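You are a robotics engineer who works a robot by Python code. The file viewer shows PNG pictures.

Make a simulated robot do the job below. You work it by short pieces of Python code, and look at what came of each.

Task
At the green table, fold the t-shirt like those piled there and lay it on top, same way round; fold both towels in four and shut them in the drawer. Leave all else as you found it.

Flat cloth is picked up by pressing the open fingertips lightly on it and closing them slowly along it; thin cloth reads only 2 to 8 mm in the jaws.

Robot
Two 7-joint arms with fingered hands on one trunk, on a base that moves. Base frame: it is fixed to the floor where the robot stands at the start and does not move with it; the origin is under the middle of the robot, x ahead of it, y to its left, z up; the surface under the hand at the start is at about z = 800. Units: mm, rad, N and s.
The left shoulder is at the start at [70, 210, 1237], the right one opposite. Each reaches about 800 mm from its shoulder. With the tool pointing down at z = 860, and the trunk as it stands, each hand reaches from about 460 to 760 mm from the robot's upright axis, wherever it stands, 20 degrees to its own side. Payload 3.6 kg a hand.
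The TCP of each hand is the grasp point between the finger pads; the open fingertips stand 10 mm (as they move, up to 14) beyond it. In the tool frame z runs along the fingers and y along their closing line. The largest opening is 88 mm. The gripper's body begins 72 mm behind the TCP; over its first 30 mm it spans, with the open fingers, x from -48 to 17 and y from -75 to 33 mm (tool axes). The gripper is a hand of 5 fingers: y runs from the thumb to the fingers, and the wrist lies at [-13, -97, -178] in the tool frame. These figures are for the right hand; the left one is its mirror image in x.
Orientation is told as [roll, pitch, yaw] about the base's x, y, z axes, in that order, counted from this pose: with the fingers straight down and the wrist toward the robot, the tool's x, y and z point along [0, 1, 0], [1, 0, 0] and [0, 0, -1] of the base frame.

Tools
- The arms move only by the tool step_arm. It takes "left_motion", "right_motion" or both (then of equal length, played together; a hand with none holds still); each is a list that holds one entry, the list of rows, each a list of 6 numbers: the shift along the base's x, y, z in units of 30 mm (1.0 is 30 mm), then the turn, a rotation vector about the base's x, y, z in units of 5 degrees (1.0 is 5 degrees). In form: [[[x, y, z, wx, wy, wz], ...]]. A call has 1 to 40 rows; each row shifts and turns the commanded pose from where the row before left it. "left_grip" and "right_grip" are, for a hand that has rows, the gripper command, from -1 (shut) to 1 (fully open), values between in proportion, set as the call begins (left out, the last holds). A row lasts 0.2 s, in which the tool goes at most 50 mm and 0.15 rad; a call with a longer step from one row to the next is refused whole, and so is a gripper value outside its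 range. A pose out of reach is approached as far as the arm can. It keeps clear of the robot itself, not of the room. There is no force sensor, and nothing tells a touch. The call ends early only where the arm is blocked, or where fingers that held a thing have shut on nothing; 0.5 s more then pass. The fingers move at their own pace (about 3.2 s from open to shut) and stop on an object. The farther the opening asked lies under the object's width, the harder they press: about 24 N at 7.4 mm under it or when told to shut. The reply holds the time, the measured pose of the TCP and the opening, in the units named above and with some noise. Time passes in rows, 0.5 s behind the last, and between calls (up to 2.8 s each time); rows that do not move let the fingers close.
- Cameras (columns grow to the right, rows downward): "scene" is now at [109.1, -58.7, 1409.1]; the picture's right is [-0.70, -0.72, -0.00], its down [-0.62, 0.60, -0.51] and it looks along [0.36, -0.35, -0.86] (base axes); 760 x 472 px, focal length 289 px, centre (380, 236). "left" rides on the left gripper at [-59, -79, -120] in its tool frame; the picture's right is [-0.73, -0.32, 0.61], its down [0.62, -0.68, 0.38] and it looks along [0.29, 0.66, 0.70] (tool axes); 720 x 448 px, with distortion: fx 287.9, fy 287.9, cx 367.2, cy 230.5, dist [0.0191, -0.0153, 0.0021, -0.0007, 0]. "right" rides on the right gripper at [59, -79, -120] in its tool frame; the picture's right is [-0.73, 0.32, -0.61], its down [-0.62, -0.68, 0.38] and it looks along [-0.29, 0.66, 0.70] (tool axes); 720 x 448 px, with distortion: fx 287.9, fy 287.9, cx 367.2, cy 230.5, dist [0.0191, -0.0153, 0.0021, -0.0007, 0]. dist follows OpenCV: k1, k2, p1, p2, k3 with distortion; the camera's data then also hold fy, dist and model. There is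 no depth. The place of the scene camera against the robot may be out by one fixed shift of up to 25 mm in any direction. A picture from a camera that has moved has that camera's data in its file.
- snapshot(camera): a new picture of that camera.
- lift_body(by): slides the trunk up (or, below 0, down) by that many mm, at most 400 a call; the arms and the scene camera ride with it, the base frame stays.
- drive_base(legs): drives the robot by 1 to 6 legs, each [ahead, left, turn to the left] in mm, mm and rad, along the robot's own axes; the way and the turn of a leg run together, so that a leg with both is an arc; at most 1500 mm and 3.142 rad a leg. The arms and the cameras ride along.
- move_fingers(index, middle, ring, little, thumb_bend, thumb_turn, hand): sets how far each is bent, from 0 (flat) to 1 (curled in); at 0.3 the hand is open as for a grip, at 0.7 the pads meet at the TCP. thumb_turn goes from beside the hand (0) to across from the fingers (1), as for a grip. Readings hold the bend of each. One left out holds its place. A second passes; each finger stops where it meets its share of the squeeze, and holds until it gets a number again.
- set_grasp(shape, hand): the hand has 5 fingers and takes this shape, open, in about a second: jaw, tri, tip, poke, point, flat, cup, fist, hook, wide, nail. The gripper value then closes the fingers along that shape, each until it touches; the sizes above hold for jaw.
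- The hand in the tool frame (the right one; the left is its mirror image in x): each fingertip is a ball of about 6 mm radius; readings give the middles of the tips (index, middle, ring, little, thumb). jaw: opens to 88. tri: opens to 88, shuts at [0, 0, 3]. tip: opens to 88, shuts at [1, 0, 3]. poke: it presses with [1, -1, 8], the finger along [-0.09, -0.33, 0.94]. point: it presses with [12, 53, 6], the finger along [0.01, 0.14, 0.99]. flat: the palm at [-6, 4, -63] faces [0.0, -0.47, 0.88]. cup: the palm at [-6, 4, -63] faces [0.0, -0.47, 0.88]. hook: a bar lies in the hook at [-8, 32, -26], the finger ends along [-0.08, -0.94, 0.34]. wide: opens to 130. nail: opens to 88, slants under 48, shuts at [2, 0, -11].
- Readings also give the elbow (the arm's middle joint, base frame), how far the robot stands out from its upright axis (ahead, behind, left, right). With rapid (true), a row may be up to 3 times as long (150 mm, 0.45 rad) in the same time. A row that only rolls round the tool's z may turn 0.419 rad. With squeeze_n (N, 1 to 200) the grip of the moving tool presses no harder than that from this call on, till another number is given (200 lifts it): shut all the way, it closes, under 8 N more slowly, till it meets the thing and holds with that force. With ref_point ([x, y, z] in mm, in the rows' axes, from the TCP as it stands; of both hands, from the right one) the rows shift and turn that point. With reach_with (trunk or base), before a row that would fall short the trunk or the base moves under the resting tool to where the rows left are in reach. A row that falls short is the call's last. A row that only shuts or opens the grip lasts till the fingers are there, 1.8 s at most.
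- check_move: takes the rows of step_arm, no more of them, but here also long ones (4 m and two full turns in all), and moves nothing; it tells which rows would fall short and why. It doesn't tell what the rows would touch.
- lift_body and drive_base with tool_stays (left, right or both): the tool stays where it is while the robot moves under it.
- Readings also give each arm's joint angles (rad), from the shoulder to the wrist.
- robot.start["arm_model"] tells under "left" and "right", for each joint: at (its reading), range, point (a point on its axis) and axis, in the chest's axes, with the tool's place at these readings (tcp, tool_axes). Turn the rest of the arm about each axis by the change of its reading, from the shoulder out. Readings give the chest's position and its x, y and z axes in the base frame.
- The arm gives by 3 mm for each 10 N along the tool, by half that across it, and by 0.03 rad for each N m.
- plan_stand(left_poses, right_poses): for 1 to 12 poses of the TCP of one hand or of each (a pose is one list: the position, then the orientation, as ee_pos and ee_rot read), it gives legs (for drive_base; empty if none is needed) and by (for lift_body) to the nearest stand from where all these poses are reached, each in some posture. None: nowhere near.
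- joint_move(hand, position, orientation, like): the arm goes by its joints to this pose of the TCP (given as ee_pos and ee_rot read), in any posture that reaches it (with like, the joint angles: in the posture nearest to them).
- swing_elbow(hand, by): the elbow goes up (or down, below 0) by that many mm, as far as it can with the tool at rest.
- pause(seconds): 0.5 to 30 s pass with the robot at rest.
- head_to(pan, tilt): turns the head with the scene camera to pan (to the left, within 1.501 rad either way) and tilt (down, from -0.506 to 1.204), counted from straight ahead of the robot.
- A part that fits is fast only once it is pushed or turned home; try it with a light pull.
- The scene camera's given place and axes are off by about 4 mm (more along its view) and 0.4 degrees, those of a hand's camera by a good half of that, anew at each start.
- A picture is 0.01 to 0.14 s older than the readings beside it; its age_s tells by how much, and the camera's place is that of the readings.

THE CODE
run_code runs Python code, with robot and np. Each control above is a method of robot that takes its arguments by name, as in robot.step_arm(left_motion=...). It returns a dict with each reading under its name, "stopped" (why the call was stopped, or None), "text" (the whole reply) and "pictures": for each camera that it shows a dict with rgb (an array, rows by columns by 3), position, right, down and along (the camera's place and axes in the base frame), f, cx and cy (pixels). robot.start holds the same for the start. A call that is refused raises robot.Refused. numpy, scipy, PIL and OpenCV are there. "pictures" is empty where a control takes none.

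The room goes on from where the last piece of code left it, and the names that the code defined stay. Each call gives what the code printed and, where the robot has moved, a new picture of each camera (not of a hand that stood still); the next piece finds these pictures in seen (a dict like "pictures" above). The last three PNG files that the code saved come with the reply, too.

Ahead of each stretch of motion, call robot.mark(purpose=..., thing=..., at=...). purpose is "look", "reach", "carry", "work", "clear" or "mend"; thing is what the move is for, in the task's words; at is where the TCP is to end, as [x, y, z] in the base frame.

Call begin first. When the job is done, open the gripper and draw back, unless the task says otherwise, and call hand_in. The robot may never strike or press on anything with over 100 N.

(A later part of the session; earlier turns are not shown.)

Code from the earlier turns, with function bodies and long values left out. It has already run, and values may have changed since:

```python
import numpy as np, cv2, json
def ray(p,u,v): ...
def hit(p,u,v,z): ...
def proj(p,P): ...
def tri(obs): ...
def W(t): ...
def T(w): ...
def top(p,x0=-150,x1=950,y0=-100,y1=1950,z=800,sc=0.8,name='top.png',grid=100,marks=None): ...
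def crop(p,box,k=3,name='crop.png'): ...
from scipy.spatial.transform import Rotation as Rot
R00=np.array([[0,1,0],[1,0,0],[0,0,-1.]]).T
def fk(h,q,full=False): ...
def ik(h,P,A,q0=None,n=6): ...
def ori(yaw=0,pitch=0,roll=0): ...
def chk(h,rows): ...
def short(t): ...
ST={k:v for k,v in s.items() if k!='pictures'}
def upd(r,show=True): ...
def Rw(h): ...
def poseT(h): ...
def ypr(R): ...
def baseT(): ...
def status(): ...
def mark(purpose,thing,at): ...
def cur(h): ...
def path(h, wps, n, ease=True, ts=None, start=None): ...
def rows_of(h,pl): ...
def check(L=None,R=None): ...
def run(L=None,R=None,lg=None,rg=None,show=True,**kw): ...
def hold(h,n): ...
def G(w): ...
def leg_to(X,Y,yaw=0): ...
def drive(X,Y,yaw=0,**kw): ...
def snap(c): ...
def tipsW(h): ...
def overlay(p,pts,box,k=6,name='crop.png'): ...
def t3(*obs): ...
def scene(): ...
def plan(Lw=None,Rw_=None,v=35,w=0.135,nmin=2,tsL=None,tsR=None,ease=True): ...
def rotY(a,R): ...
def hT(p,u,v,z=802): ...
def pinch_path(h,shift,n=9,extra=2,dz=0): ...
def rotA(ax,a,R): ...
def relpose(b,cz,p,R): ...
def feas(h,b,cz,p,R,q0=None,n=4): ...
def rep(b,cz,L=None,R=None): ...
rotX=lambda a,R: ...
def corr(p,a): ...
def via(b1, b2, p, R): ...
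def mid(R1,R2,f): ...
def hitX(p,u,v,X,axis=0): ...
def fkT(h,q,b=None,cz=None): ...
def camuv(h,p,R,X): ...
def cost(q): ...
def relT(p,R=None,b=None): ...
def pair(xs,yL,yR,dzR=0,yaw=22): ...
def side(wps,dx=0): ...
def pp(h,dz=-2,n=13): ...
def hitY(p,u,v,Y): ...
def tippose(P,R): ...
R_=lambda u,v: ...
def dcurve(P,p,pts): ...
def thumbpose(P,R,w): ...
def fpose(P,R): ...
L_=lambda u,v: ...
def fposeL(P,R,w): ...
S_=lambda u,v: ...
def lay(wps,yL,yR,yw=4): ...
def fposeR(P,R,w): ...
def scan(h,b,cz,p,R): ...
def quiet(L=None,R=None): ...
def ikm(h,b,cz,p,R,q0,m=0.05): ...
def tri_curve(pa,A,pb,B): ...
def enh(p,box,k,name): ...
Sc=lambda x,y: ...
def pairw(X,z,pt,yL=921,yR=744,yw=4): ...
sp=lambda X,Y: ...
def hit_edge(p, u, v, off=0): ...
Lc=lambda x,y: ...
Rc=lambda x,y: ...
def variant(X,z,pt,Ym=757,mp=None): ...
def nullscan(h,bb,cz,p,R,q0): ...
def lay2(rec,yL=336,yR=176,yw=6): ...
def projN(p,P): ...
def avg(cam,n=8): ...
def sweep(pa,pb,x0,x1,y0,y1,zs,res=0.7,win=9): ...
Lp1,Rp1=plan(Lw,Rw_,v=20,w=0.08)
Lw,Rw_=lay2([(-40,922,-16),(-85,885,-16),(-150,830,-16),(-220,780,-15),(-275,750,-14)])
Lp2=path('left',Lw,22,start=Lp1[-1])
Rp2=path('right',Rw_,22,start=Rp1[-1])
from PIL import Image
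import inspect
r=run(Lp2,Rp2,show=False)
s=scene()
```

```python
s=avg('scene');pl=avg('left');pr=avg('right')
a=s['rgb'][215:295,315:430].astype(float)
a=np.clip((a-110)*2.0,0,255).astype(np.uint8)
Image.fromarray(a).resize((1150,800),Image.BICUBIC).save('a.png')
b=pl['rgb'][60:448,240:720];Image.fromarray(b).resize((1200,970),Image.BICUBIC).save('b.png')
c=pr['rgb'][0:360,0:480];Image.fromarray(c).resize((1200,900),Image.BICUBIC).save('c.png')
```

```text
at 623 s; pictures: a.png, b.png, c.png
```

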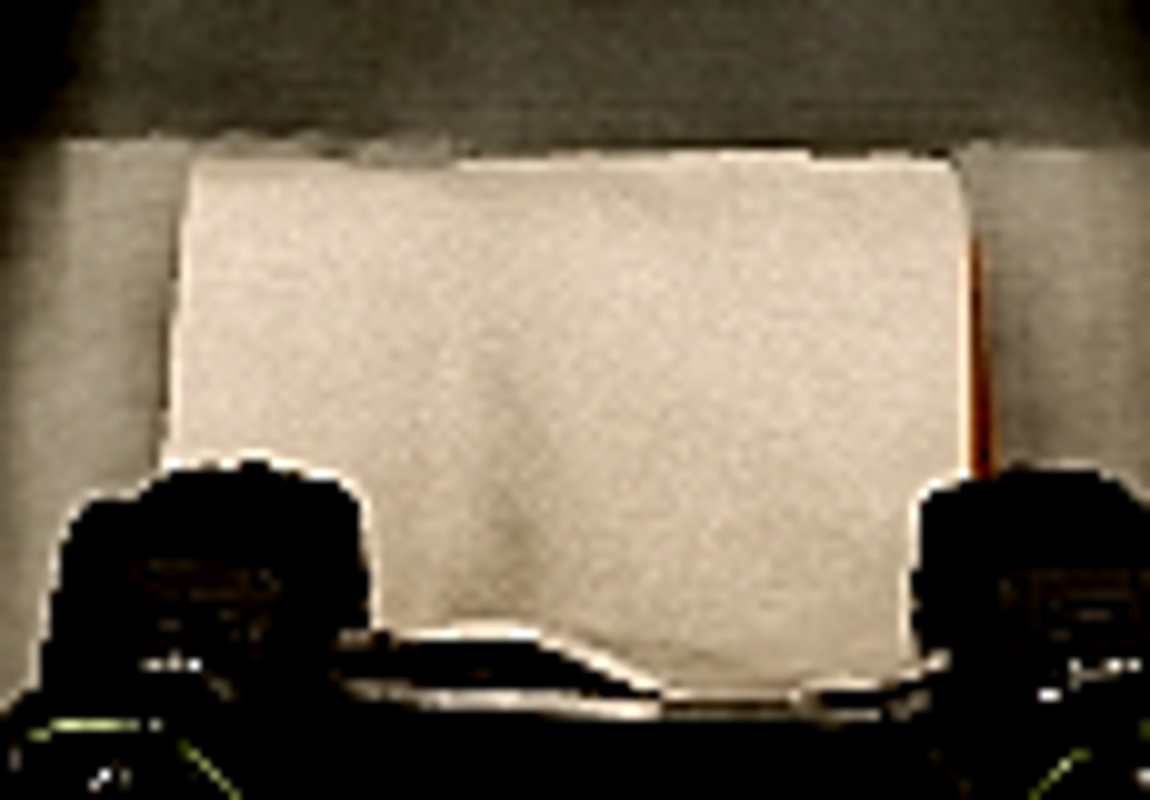

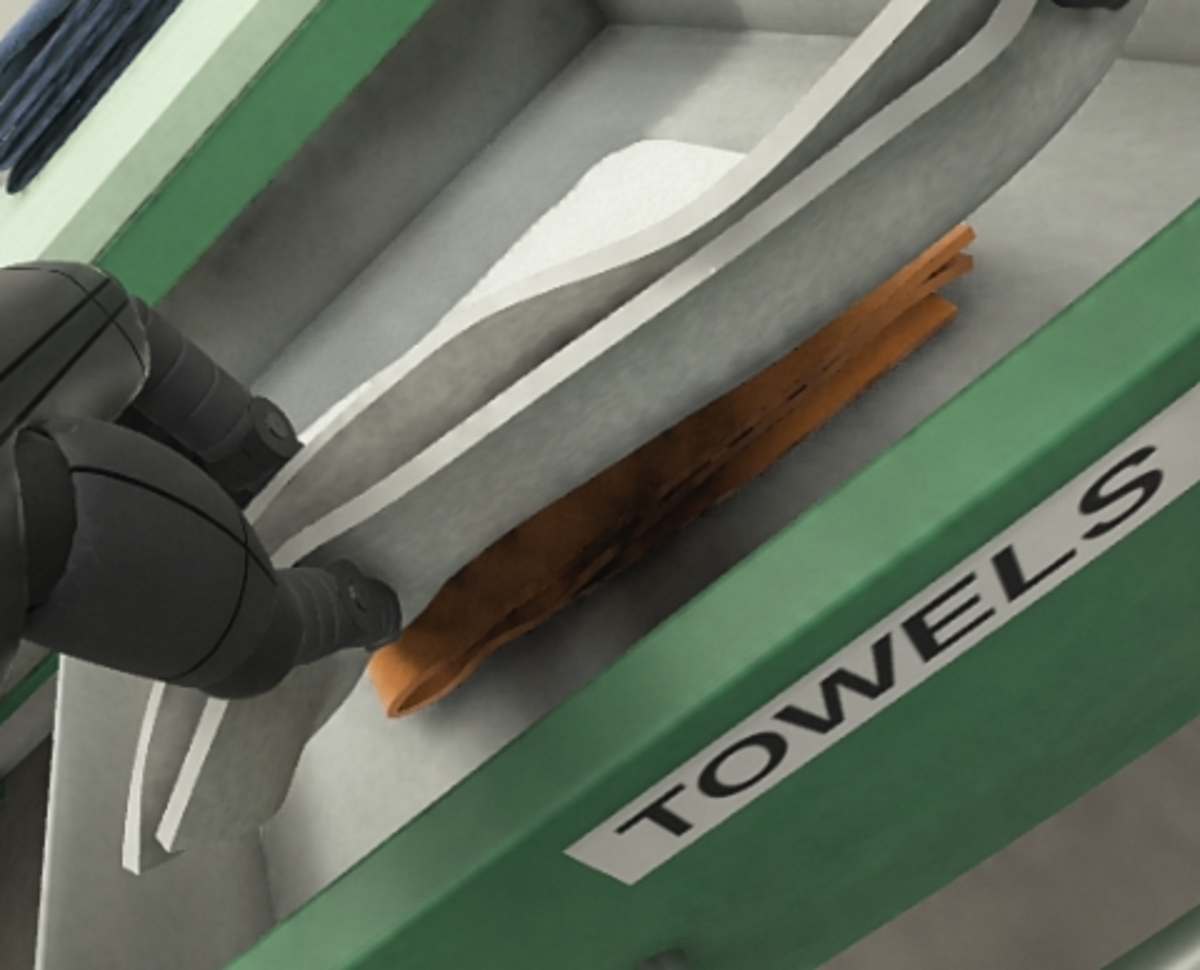

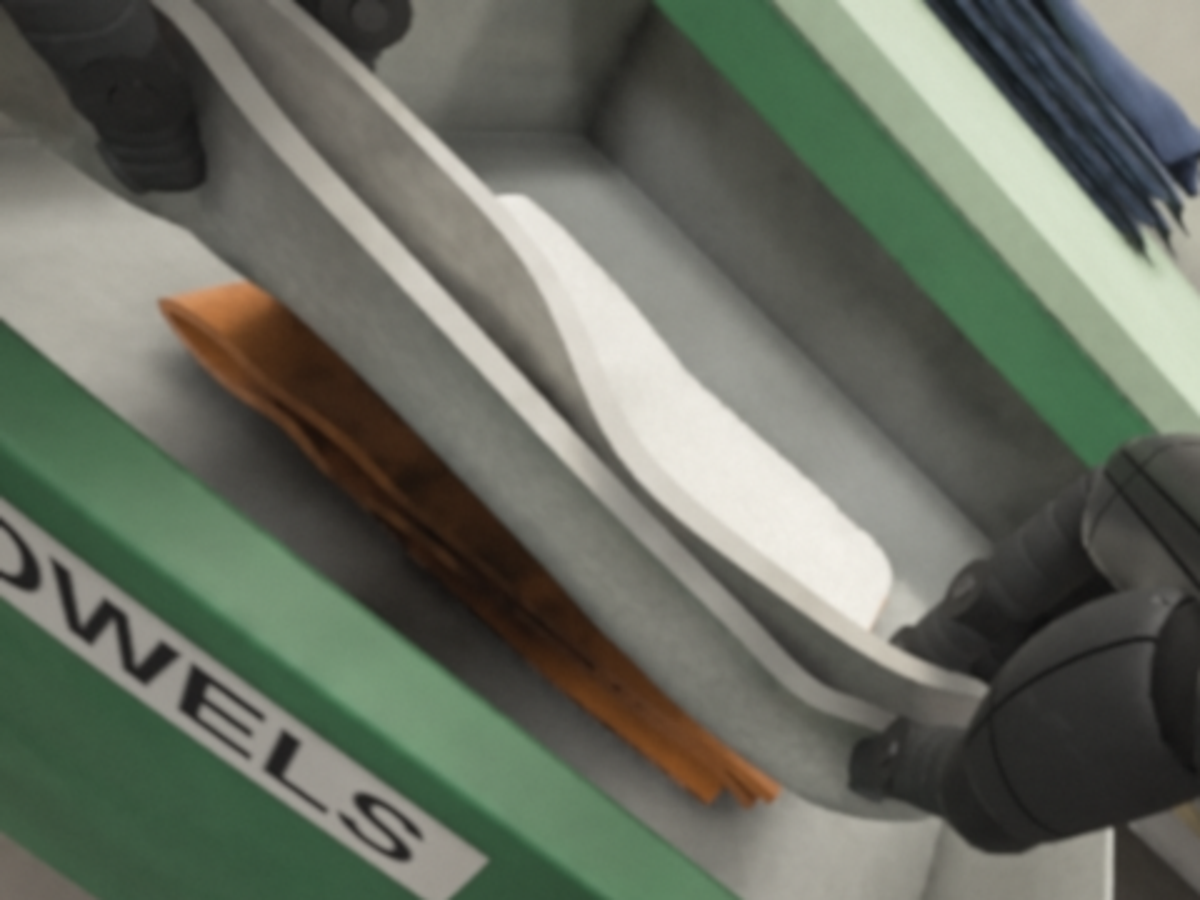

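```python
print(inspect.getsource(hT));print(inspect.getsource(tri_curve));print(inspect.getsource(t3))
# far right corner and far-left corner of white: scene vs hand cameras
for z in (640,650,660,670):
    print(z,'scene FL',np.round(hT(s,(315+19.2,215+17),z)),'scene FR',np.round(hT(s,(315+95.5,215+16.5),z)),
      'left FR',np.round(hT(pl,(240+645/2.5,60+141/2.5),z)),'right FL',np.round(hT(pr,(520/2.5,196/2.5),z)),'right FR',np.round(hT(pr,(885/2.5,560/2.5),z)))
# orange near corners
for z in (620,630,640):
    print(z,'orange NL',np.round(hT(pl,(240+397/2.5,60+712/2.5),z)),np.round(hT(pr,(163/2.5,302/2.5),z)),'NR',np.round(hT(pl,(240+972/2.5,60+230/2.5),z)),np.round(hT(pr,(778/2.5,790/2.5),z)))
for pe in (-6,0,5):
    Lw,Rw=lay2([(-245,761,-12),(-200,766,-8+pe*0.3),(-155,753,-4+pe*0.7),(-118,721,pe),(-99,684,pe)])
    Lp,Rp=plan(Lw,Rw,v=20)
    print(pe,len(Lp),quiet(Lp,Rp))
```

```text
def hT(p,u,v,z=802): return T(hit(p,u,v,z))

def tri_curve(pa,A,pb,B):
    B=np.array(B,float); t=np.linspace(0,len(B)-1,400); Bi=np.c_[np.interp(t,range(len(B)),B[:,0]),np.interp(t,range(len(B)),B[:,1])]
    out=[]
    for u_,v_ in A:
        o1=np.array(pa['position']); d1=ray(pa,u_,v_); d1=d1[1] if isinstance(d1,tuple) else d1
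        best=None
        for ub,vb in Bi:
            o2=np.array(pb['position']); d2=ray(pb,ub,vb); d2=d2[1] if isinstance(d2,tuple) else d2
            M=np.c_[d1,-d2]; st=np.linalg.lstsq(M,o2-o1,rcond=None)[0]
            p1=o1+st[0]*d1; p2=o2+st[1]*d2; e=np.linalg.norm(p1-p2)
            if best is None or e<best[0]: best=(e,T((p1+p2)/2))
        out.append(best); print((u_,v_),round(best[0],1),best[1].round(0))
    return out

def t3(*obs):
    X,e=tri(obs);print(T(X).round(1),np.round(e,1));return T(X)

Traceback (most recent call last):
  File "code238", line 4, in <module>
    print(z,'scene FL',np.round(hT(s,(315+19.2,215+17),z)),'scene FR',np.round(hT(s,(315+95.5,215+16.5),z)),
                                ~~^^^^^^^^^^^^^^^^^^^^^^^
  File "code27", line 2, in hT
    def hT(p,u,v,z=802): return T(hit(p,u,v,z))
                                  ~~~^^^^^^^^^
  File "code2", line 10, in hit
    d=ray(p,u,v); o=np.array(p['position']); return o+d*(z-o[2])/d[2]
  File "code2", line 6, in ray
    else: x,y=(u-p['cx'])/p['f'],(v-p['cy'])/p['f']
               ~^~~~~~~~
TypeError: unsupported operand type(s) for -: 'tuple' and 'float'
at 623 s; pictures: none, as the robot has not moved
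```

```python
H=lambda p,uv,z: np.round(hT(p,uv[0],uv[1],z))[:2]
for z in (640,650,660,670):
    print(z,'scene FL',H(s,(315+18.7,215+16.5),z),'scene FR',H(s,(315+95,215+16),z),
      'left FR',H(pl,(240+645/2.5,60+141/2.5),z),'right FL',H(pr,(520/2.5,196/2.5),z),'right FR',H(pr,(885/2.5,560/2.5),z))
for z in (620,630,640):
    print(z,'orange NL',H(pl,(240+397/2.5,60+712/2.5),z),H(pr,(163/2.5,302/2.5),z),'NR',H(pl,(240+972/2.5,60+230/2.5),z),H(pr,(778/2.5,790/2.5),z))
for pe in (-6,0,5):
    Lw,Rw=lay2([(-245,761,-12),(-200,766,-8+pe*0.3),(-155,753,-4+pe*0.7),(-118,721,pe),(-99,684,pe)])
    Lp,Rp=plan(Lw,Rw,v=20)
    print(pe,len(Lp),quiet(Lp,Rp))
ta=top(pl,-330,20,60,480,z=655,sc=2,grid=50,name=None);tb=top(pr,-330,20,60,480,z=655,sc=2,grid=50,name=None)
Image.fromarray(np.hstack([ta,tb])).save('top.png')
```

```text
640 scene FL [-49. 405.] scene FR [-46. 161.] left FR [-69. 153.] right FL [-49. 411.] right FR [-62. 161.]
650 scene FL [-55. 403.] scene FR [-53. 162.] left FR [-84. 160.] right FL [-65. 402.] right FR [-78. 164.]
660 scene FL [-62. 401.] scene FR [-59. 163.] left FR [-99. 166.] right FL [-81. 393.] right FR [-93. 167.]
670 scene FL [-69. 399.] scene FR [-66. 164.] left FR [-115.  173.] right FL [-98. 384.] right FR [-109.  170.]
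620 orange NL [-213.  399.] [-210.  403.] NR [-210.  140.] [-206.  147.]
630 orange NL [-220.  394.] [-218.  396.] NR [-218.  147.] [-214.  150.]
640 orange NL [-228.  389.] [-226.  388.] NR [-226.  153.] [-222.  153.]
-6 15 ok
0 14 ok
5 13 ok
at 623 s; pictures: scene, top.png
```

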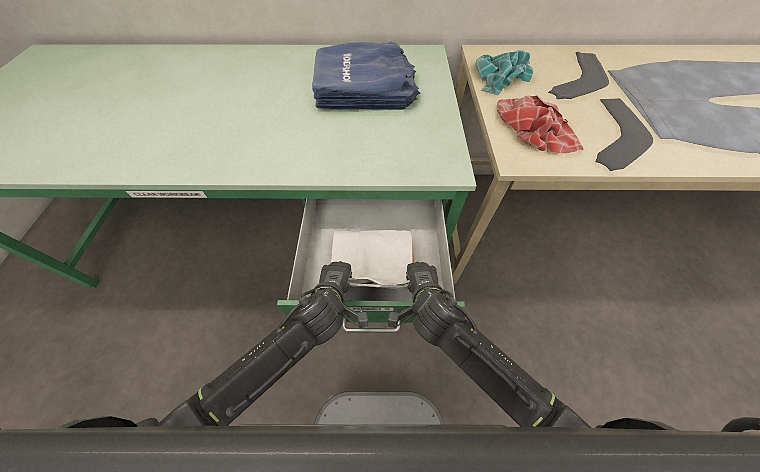

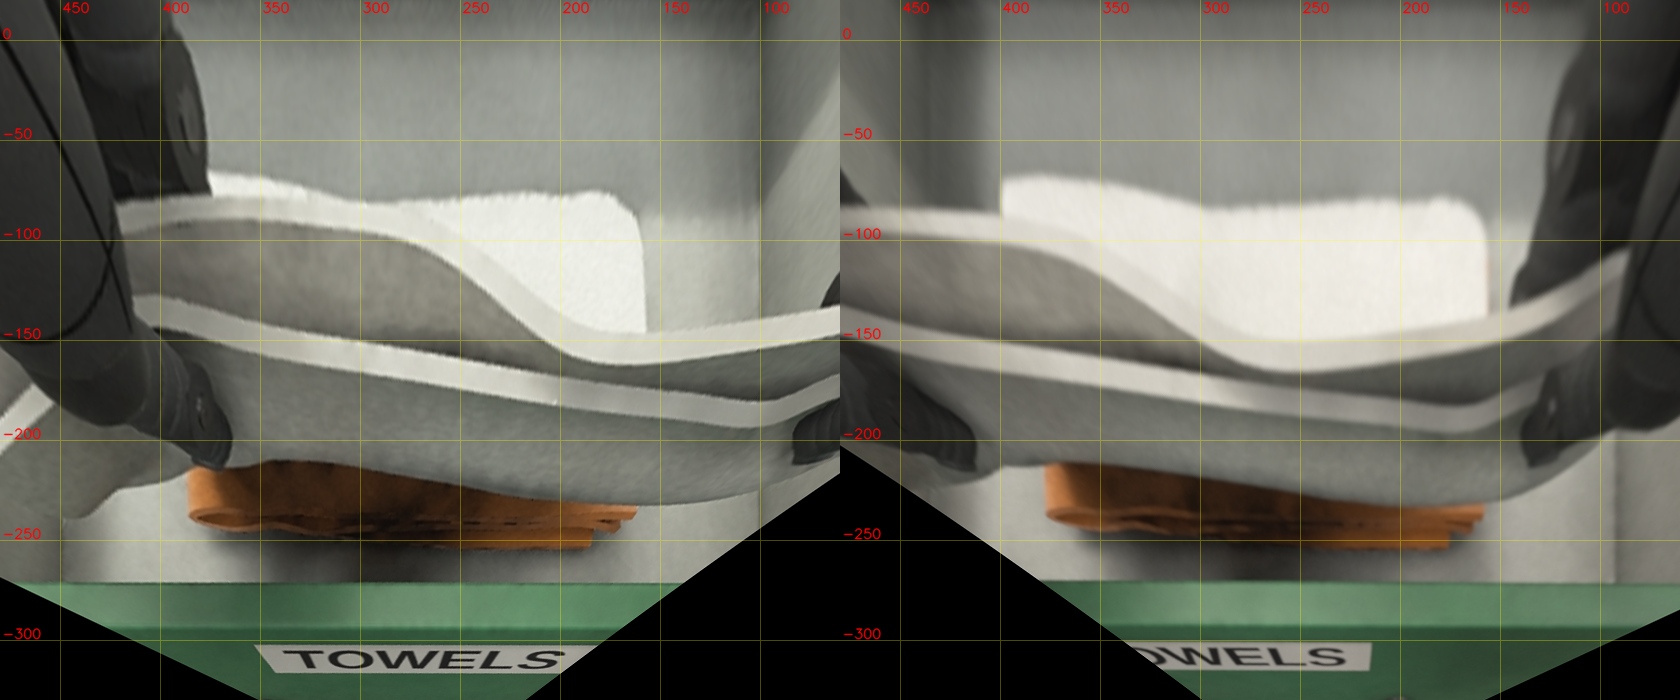

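```python
Lw,Rw=lay2([(-304,760,-14)])
Lp,Rp=plan(Lw,Rw,v=10,nmin=5)
q=quiet(Lp,Rp);print(len(Lp),q)
if q=='ok':
    mark('work','white towel',(-304,256,760))
    r=run(Lp,Rp,show=False);print(r['stopped']);status()
    s=avg('scene');pl=avg('left');pr=avg('right')
    ts_=top(s,-330,20,60,480,z=655,sc=2,grid=50,name=None)
    ta=top(pl,-330,20,60,480,z=655,sc=2,grid=50,name=None);tb=top(pr,-330,20,60,480,z=655,sc=2,grid=50,name=None)
    Image.fromarray(np.hstack([ta,tb])).save('top.png');Image.fromarray(ts_).save('s.png')
```

```text
5 ok
None
Traceback (most recent call last):
  File "code240", line 6, in <module>
    r=run(Lp,Rp,show=False);print(r['stopped']);status()
                                                ~~~~~~^^
  File "code7", line 19, in status
    p,R=poseT(h);print(h[0],p.round(1),ypr(R).round(1),'w',ST[h+'_grip_width'],'elb',T(ST[h+'_elbow']).round(),'q',np.round(ST[h+'_joint angles'],2))
        ~~~~~^^^
  File "code7", line 13, in poseT
    def poseT(h): return T(ST[h+'_ee_pos']),RT.T@Rw(h)
                                                 ~~^^^
TypeError: 'list' object is not callable
at 624 s; pictures: scene, right, left
```

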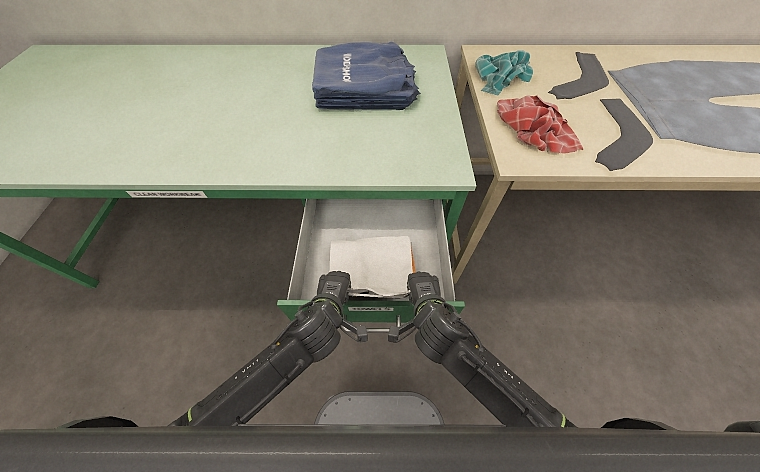

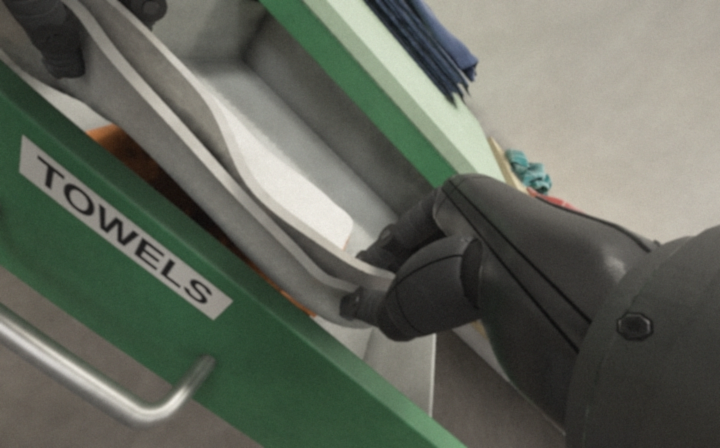

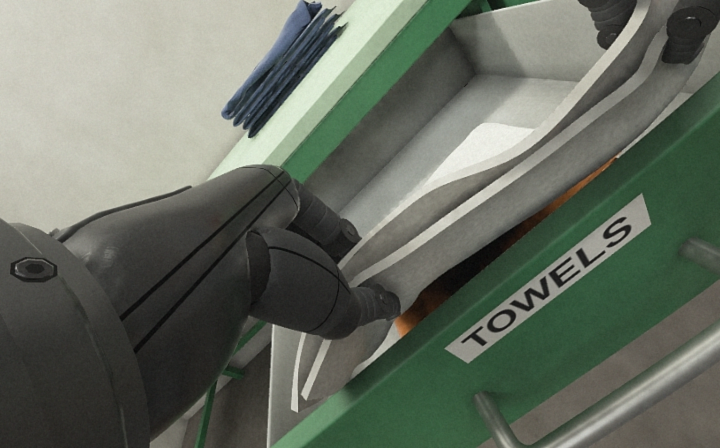

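```python
src=''.join(inspect.findsource(status)[0])
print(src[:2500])
```

```text
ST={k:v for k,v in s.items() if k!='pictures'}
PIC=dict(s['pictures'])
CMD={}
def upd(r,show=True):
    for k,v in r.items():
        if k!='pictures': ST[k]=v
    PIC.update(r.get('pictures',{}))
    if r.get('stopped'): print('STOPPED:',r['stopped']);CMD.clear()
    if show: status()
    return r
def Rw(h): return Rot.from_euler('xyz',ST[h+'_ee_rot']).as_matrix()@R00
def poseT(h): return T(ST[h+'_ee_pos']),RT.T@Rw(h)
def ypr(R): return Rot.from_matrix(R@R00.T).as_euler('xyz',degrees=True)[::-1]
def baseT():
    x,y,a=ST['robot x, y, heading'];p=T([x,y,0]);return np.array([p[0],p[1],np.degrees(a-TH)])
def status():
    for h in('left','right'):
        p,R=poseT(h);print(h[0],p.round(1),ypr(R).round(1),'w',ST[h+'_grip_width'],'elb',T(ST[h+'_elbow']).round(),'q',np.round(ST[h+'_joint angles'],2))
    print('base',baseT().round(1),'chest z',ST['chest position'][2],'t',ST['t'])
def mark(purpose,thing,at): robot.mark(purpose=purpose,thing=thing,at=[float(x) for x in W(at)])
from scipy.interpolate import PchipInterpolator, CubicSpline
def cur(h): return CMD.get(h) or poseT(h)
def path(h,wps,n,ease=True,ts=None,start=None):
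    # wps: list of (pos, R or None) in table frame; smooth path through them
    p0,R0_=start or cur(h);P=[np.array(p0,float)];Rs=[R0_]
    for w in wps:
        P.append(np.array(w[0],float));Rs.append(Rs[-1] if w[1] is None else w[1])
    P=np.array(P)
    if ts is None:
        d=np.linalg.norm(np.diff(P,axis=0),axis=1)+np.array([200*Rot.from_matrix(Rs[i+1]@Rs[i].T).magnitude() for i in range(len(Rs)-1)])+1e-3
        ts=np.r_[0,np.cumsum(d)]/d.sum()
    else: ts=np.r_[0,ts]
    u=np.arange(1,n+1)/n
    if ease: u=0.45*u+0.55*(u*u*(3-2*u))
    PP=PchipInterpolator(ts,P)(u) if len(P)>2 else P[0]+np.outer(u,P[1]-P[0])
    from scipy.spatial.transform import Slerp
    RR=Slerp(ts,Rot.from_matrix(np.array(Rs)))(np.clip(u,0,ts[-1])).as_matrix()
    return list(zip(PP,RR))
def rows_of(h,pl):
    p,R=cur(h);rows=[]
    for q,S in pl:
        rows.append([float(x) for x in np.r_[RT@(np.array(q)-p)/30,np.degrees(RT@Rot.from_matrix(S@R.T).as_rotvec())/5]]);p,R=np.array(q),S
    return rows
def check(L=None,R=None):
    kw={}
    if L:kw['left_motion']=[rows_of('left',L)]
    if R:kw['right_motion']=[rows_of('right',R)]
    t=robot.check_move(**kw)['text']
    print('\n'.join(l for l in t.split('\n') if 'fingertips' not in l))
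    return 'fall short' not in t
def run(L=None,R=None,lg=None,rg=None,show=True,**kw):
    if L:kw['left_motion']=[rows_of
at 624 s; pictures: none, as the robot has not moved
```

```python
def Rw(h): return Rot.from_euler('xyz',ST[h+'_ee_rot']).as_matrix()@R00
status()
s=avg('scene');pl=avg('left');pr=avg('right')
ts_=top(s,-330,20,60,480,z=652,sc=2.6,grid=50,name=None)
ta=top(pl,-330,20,60,480,z=652,sc=2,grid=50,name=None);tb=top(pr,-330,20,60,480,z=652,sc=2,grid=50,name=None)
Image.fromarray(np.hstack([ta,tb])).save('top.png');Image.fromarray(ts_).save('s.png')
```

```text
l [-304.3  334.   761. ] [ -6.1 -14.2  -0.1] w 0.0 elb [-646.  567.  945.] q [-0.14  0.4  -0.75  1.93 -0.49 -0.91  0.95]
r [-304.8  175.   760.7] [  5.7 -14.2   0.3] w 0.0 elb [-650.  -54.  944.] q [-0.17  0.39 -0.72  1.94 -0.5  -0.9   0.93]
base [-6.927e+02  2.572e+02  2.000e-01] chest z 1234.5 t 624.1
at 624 s; pictures: top.png, s.png
```

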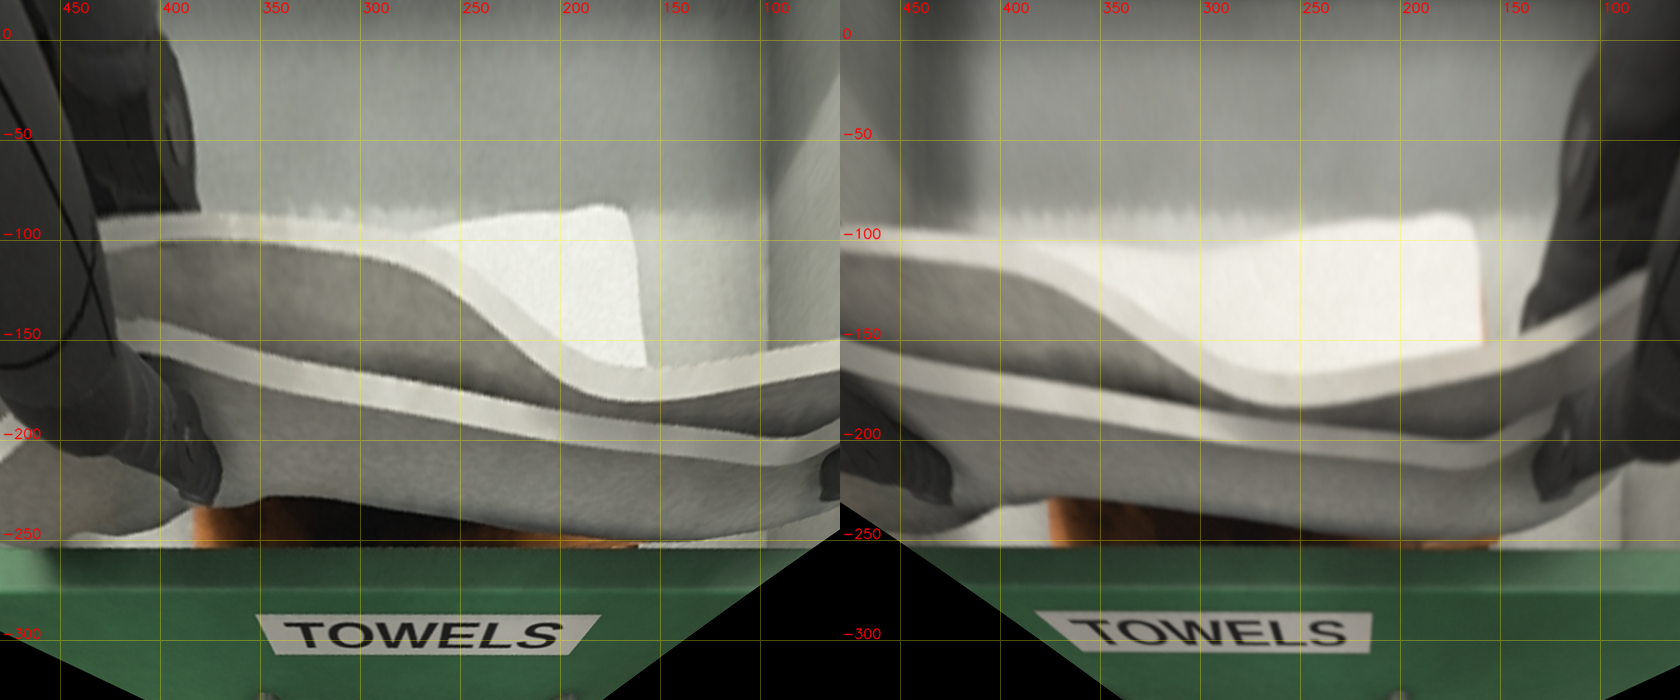

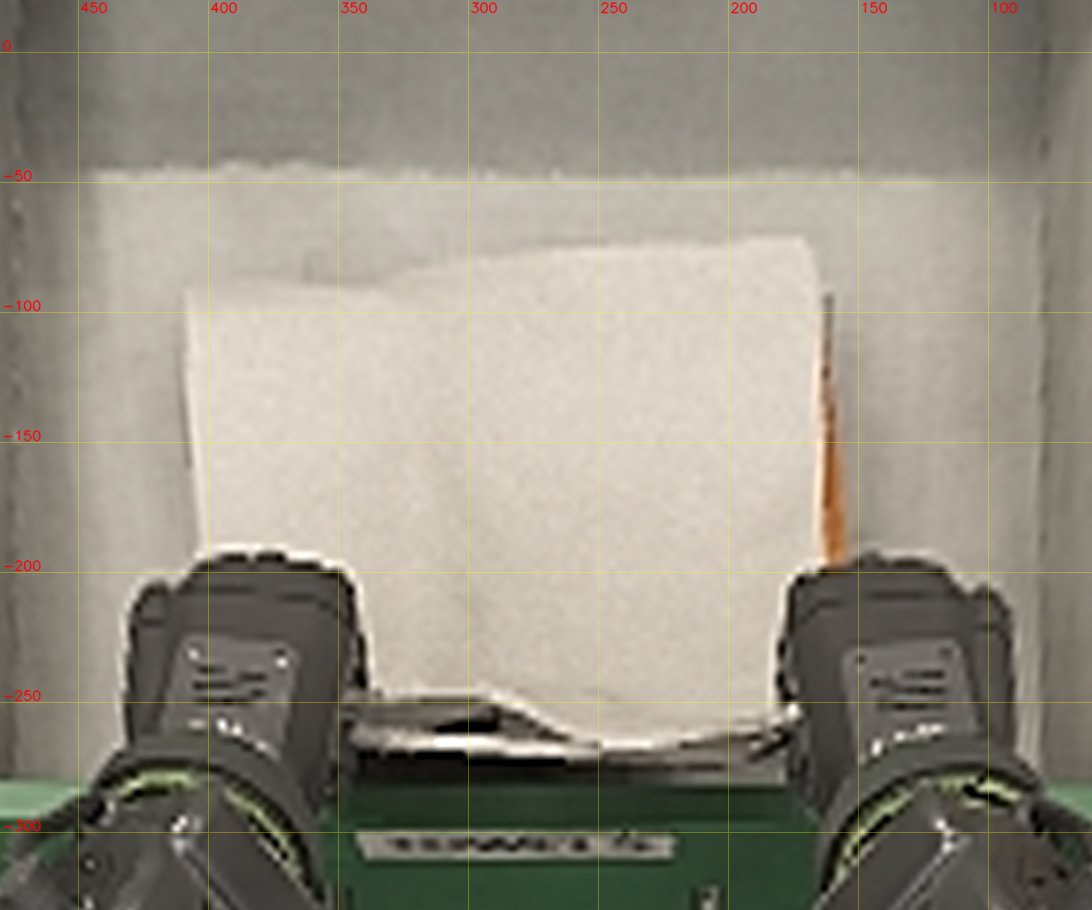

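```python
ims=[scene() for i in range(10)]
s=dict(ims[0]);s['rgb']=np.mean([i['rgb'].astype(float) for i in ims],0)
a=s['rgb'][218:298,315:430].mean(2)
lo,hi=np.percentile(a[:45],20),np.percentile(a[:45],99.8)
a=np.clip((a-165)/(hi-165)*255,0,255).astype(np.uint8)
Image.fromarray(a).resize((1150,800),Image.BICUBIC).save('a.png')
s['rgb']=s['rgb'].astype(np.uint8)
top(s,-330,20,60,480,z=648,sc=2.6,grid=50)
```

```text
at 624 s; pictures: a.png, top.png
```

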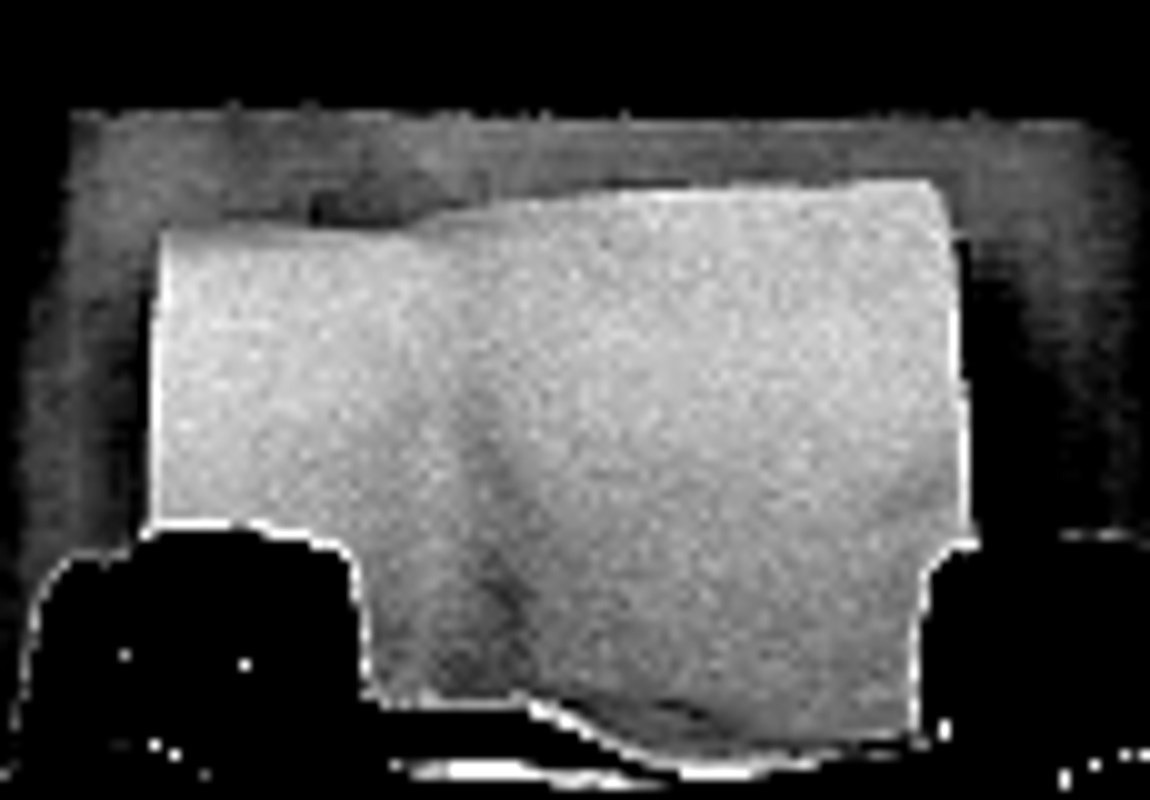

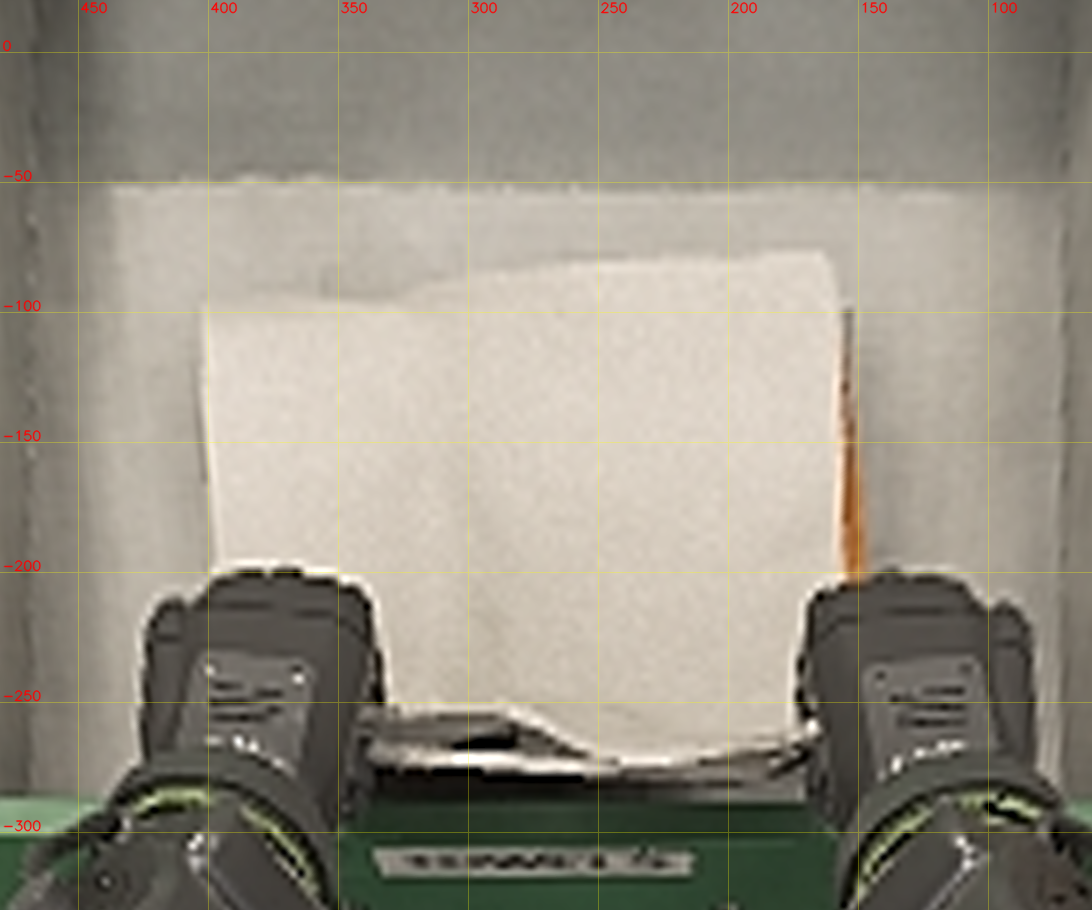

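```python
La,Ra=lay2([(-265,757,-12),(-220,763,-9),(-174,751,-5),(-138,724,-1)])
Lp,Rp=plan(La,Ra,v=20)
q=quiet(Lp,Rp);print(len(Lp),q)
def scavg(n=8):
    ims=[scene() for i in range(n)];s=dict(ims[0]);s['rgb']=np.mean([i['rgb'].astype(float) for i in ims],0).astype(np.uint8);return s
if q=='ok':
    mark('work','white towel',(-138,256,724))
    r=run(Lp,Rp,show=False);print(r['stopped']);status()
    s=scavg();pl=avg('left');pr=avg('right')
    top(s,-330,20,60,480,z=655,sc=2.6,grid=50,name='s.png')
    ta=top(pl,-330,20,60,480,z=650,sc=2,grid=50,name=None);tb=top(pr,-330,20,60,480,z=650,sc=2,grid=50,name=None)
    Image.fromarray(np.hstack([ta,tb])).save('top.png')
```

```text
12 ok
None
l [-138.3  334.   725.1] [-6.  -1.3 -0.1] w 0.0 elb [-483.  508.  965.] q [ 0.42  0.2  -0.74  1.24  0.03 -0.87  0.66]
r [-138.4  175.1  724.7] [ 5.8 -1.2  0.2] w 0.0 elb [-484.    4.  962.] q [ 0.4   0.2  -0.71  1.25  0.02 -0.88  0.64]
base [-6.927e+02  2.572e+02  2.000e-01] chest z 1234.2 t 627.1
at 627 s; pictures: scene, right, left, s.png, top.png
```

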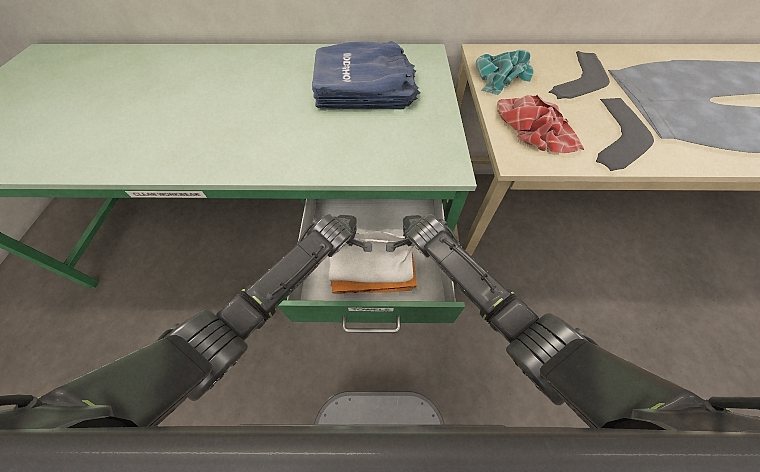

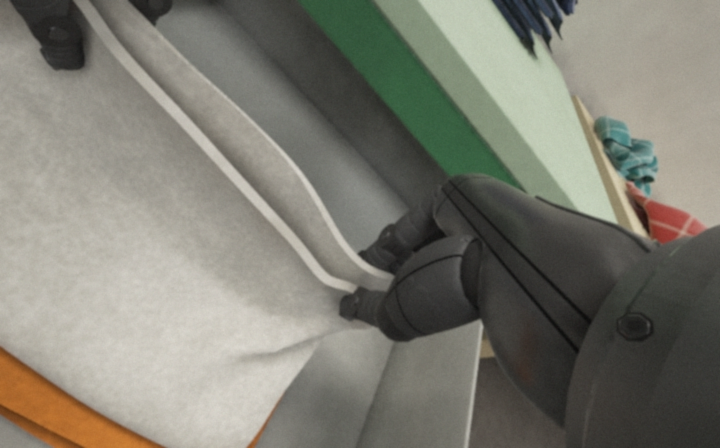

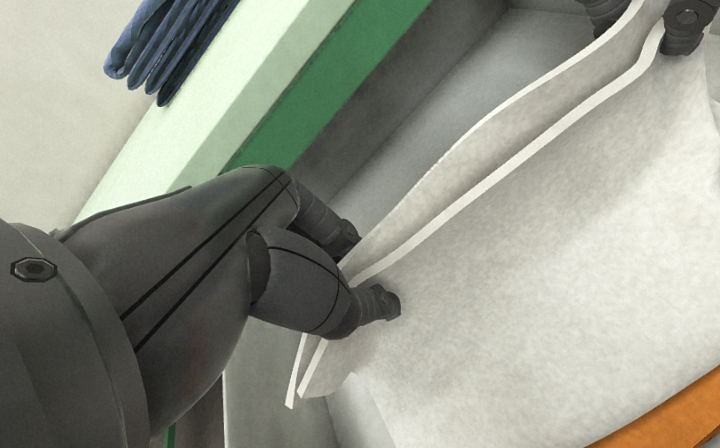

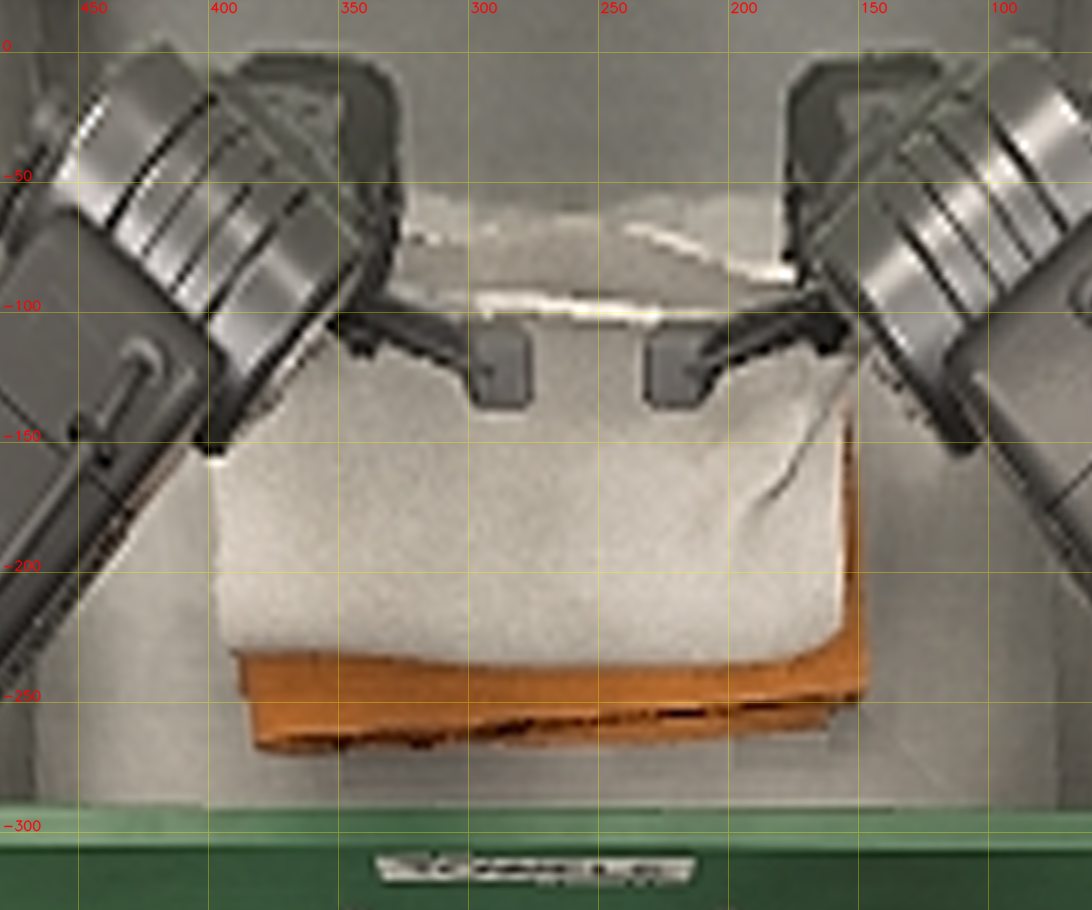

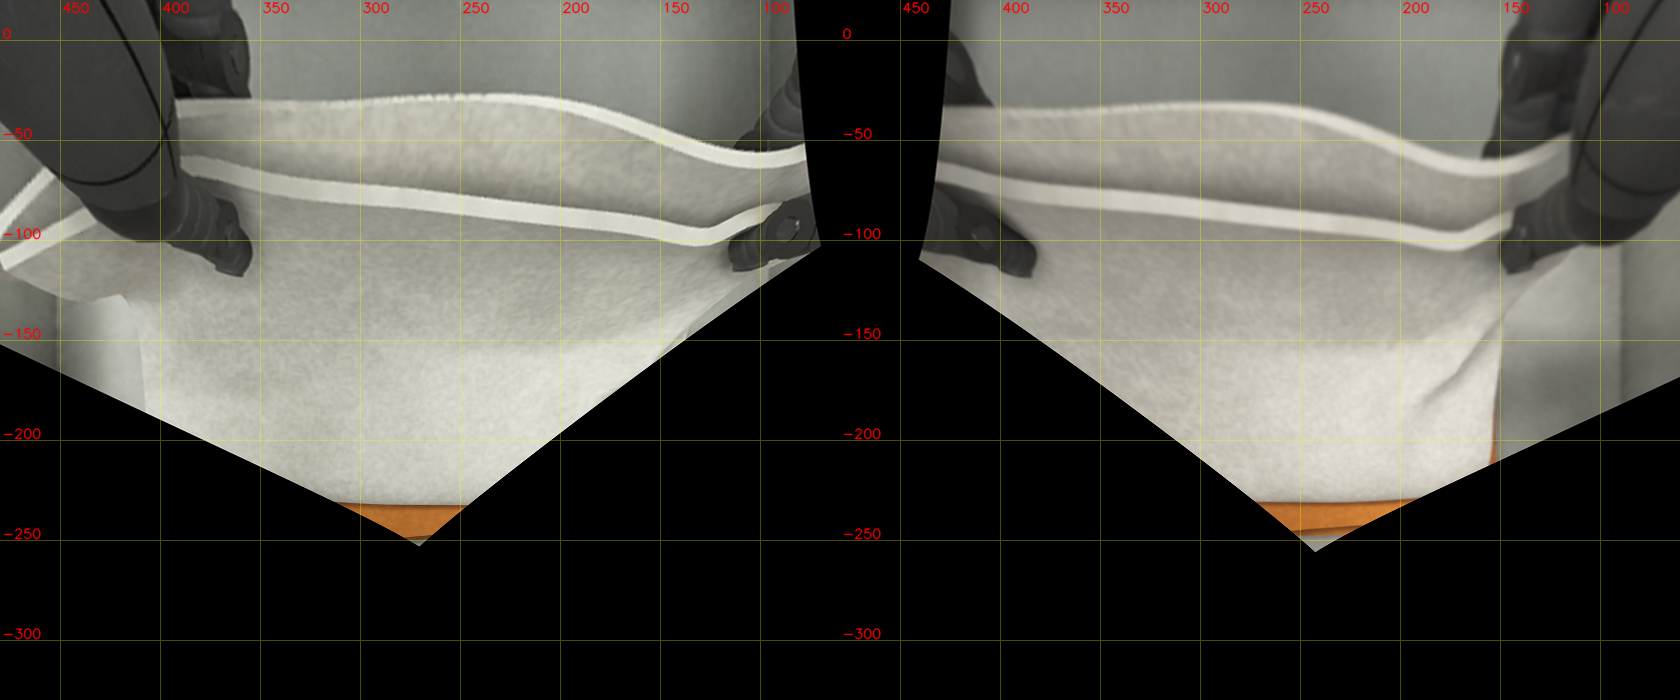

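```python
La=[(np.array([-123,336,686.]),ori(-6,4,0))];Ra=[(np.array([-118,176,686.]),ori(6,4,0))]
Lp,Rp=plan(La,Ra,v=12,nmin=5)
q=quiet(Lp,Rp);print(len(Lp),q)
if q=='ok':
    mark('work','white towel',(-120,256,686))
    r=run(Lp,Rp,show=False);print(r['stopped']);status()
    s=scavg();pl=avg('left');pr=avg('right')
    top(s,-330,20,60,480,z=662,sc=2.6,grid=50,name='s.png')
    ta=top(pl,-330,20,60,480,z=665,sc=2,grid=50,name=None);tb=top(pr,-330,20,60,480,z=665,sc=2,grid=50,name=None)
    Image.fromarray(np.hstack([ta,tb])).save('top.png')
```

```text
5 ok
None
l [-123.3  334.4  686.5] [-5.9  3.7 -0.1] w 0.0 elb [-452.  477.  980.] q [ 0.53  0.1  -0.75  0.91  0.12 -0.76  0.58]
r [-118.2  174.2  686.3] [5.7 3.9 0. ] w 0.0 elb [-448.   36.  981.] q [ 0.53  0.09 -0.72  0.88  0.11 -0.76  0.56]
base [-6.927e+02  2.572e+02  2.000e-01] chest z 1234.2 t 628.6
at 629 s; pictures: scene, right, left, s.png, top.png
```

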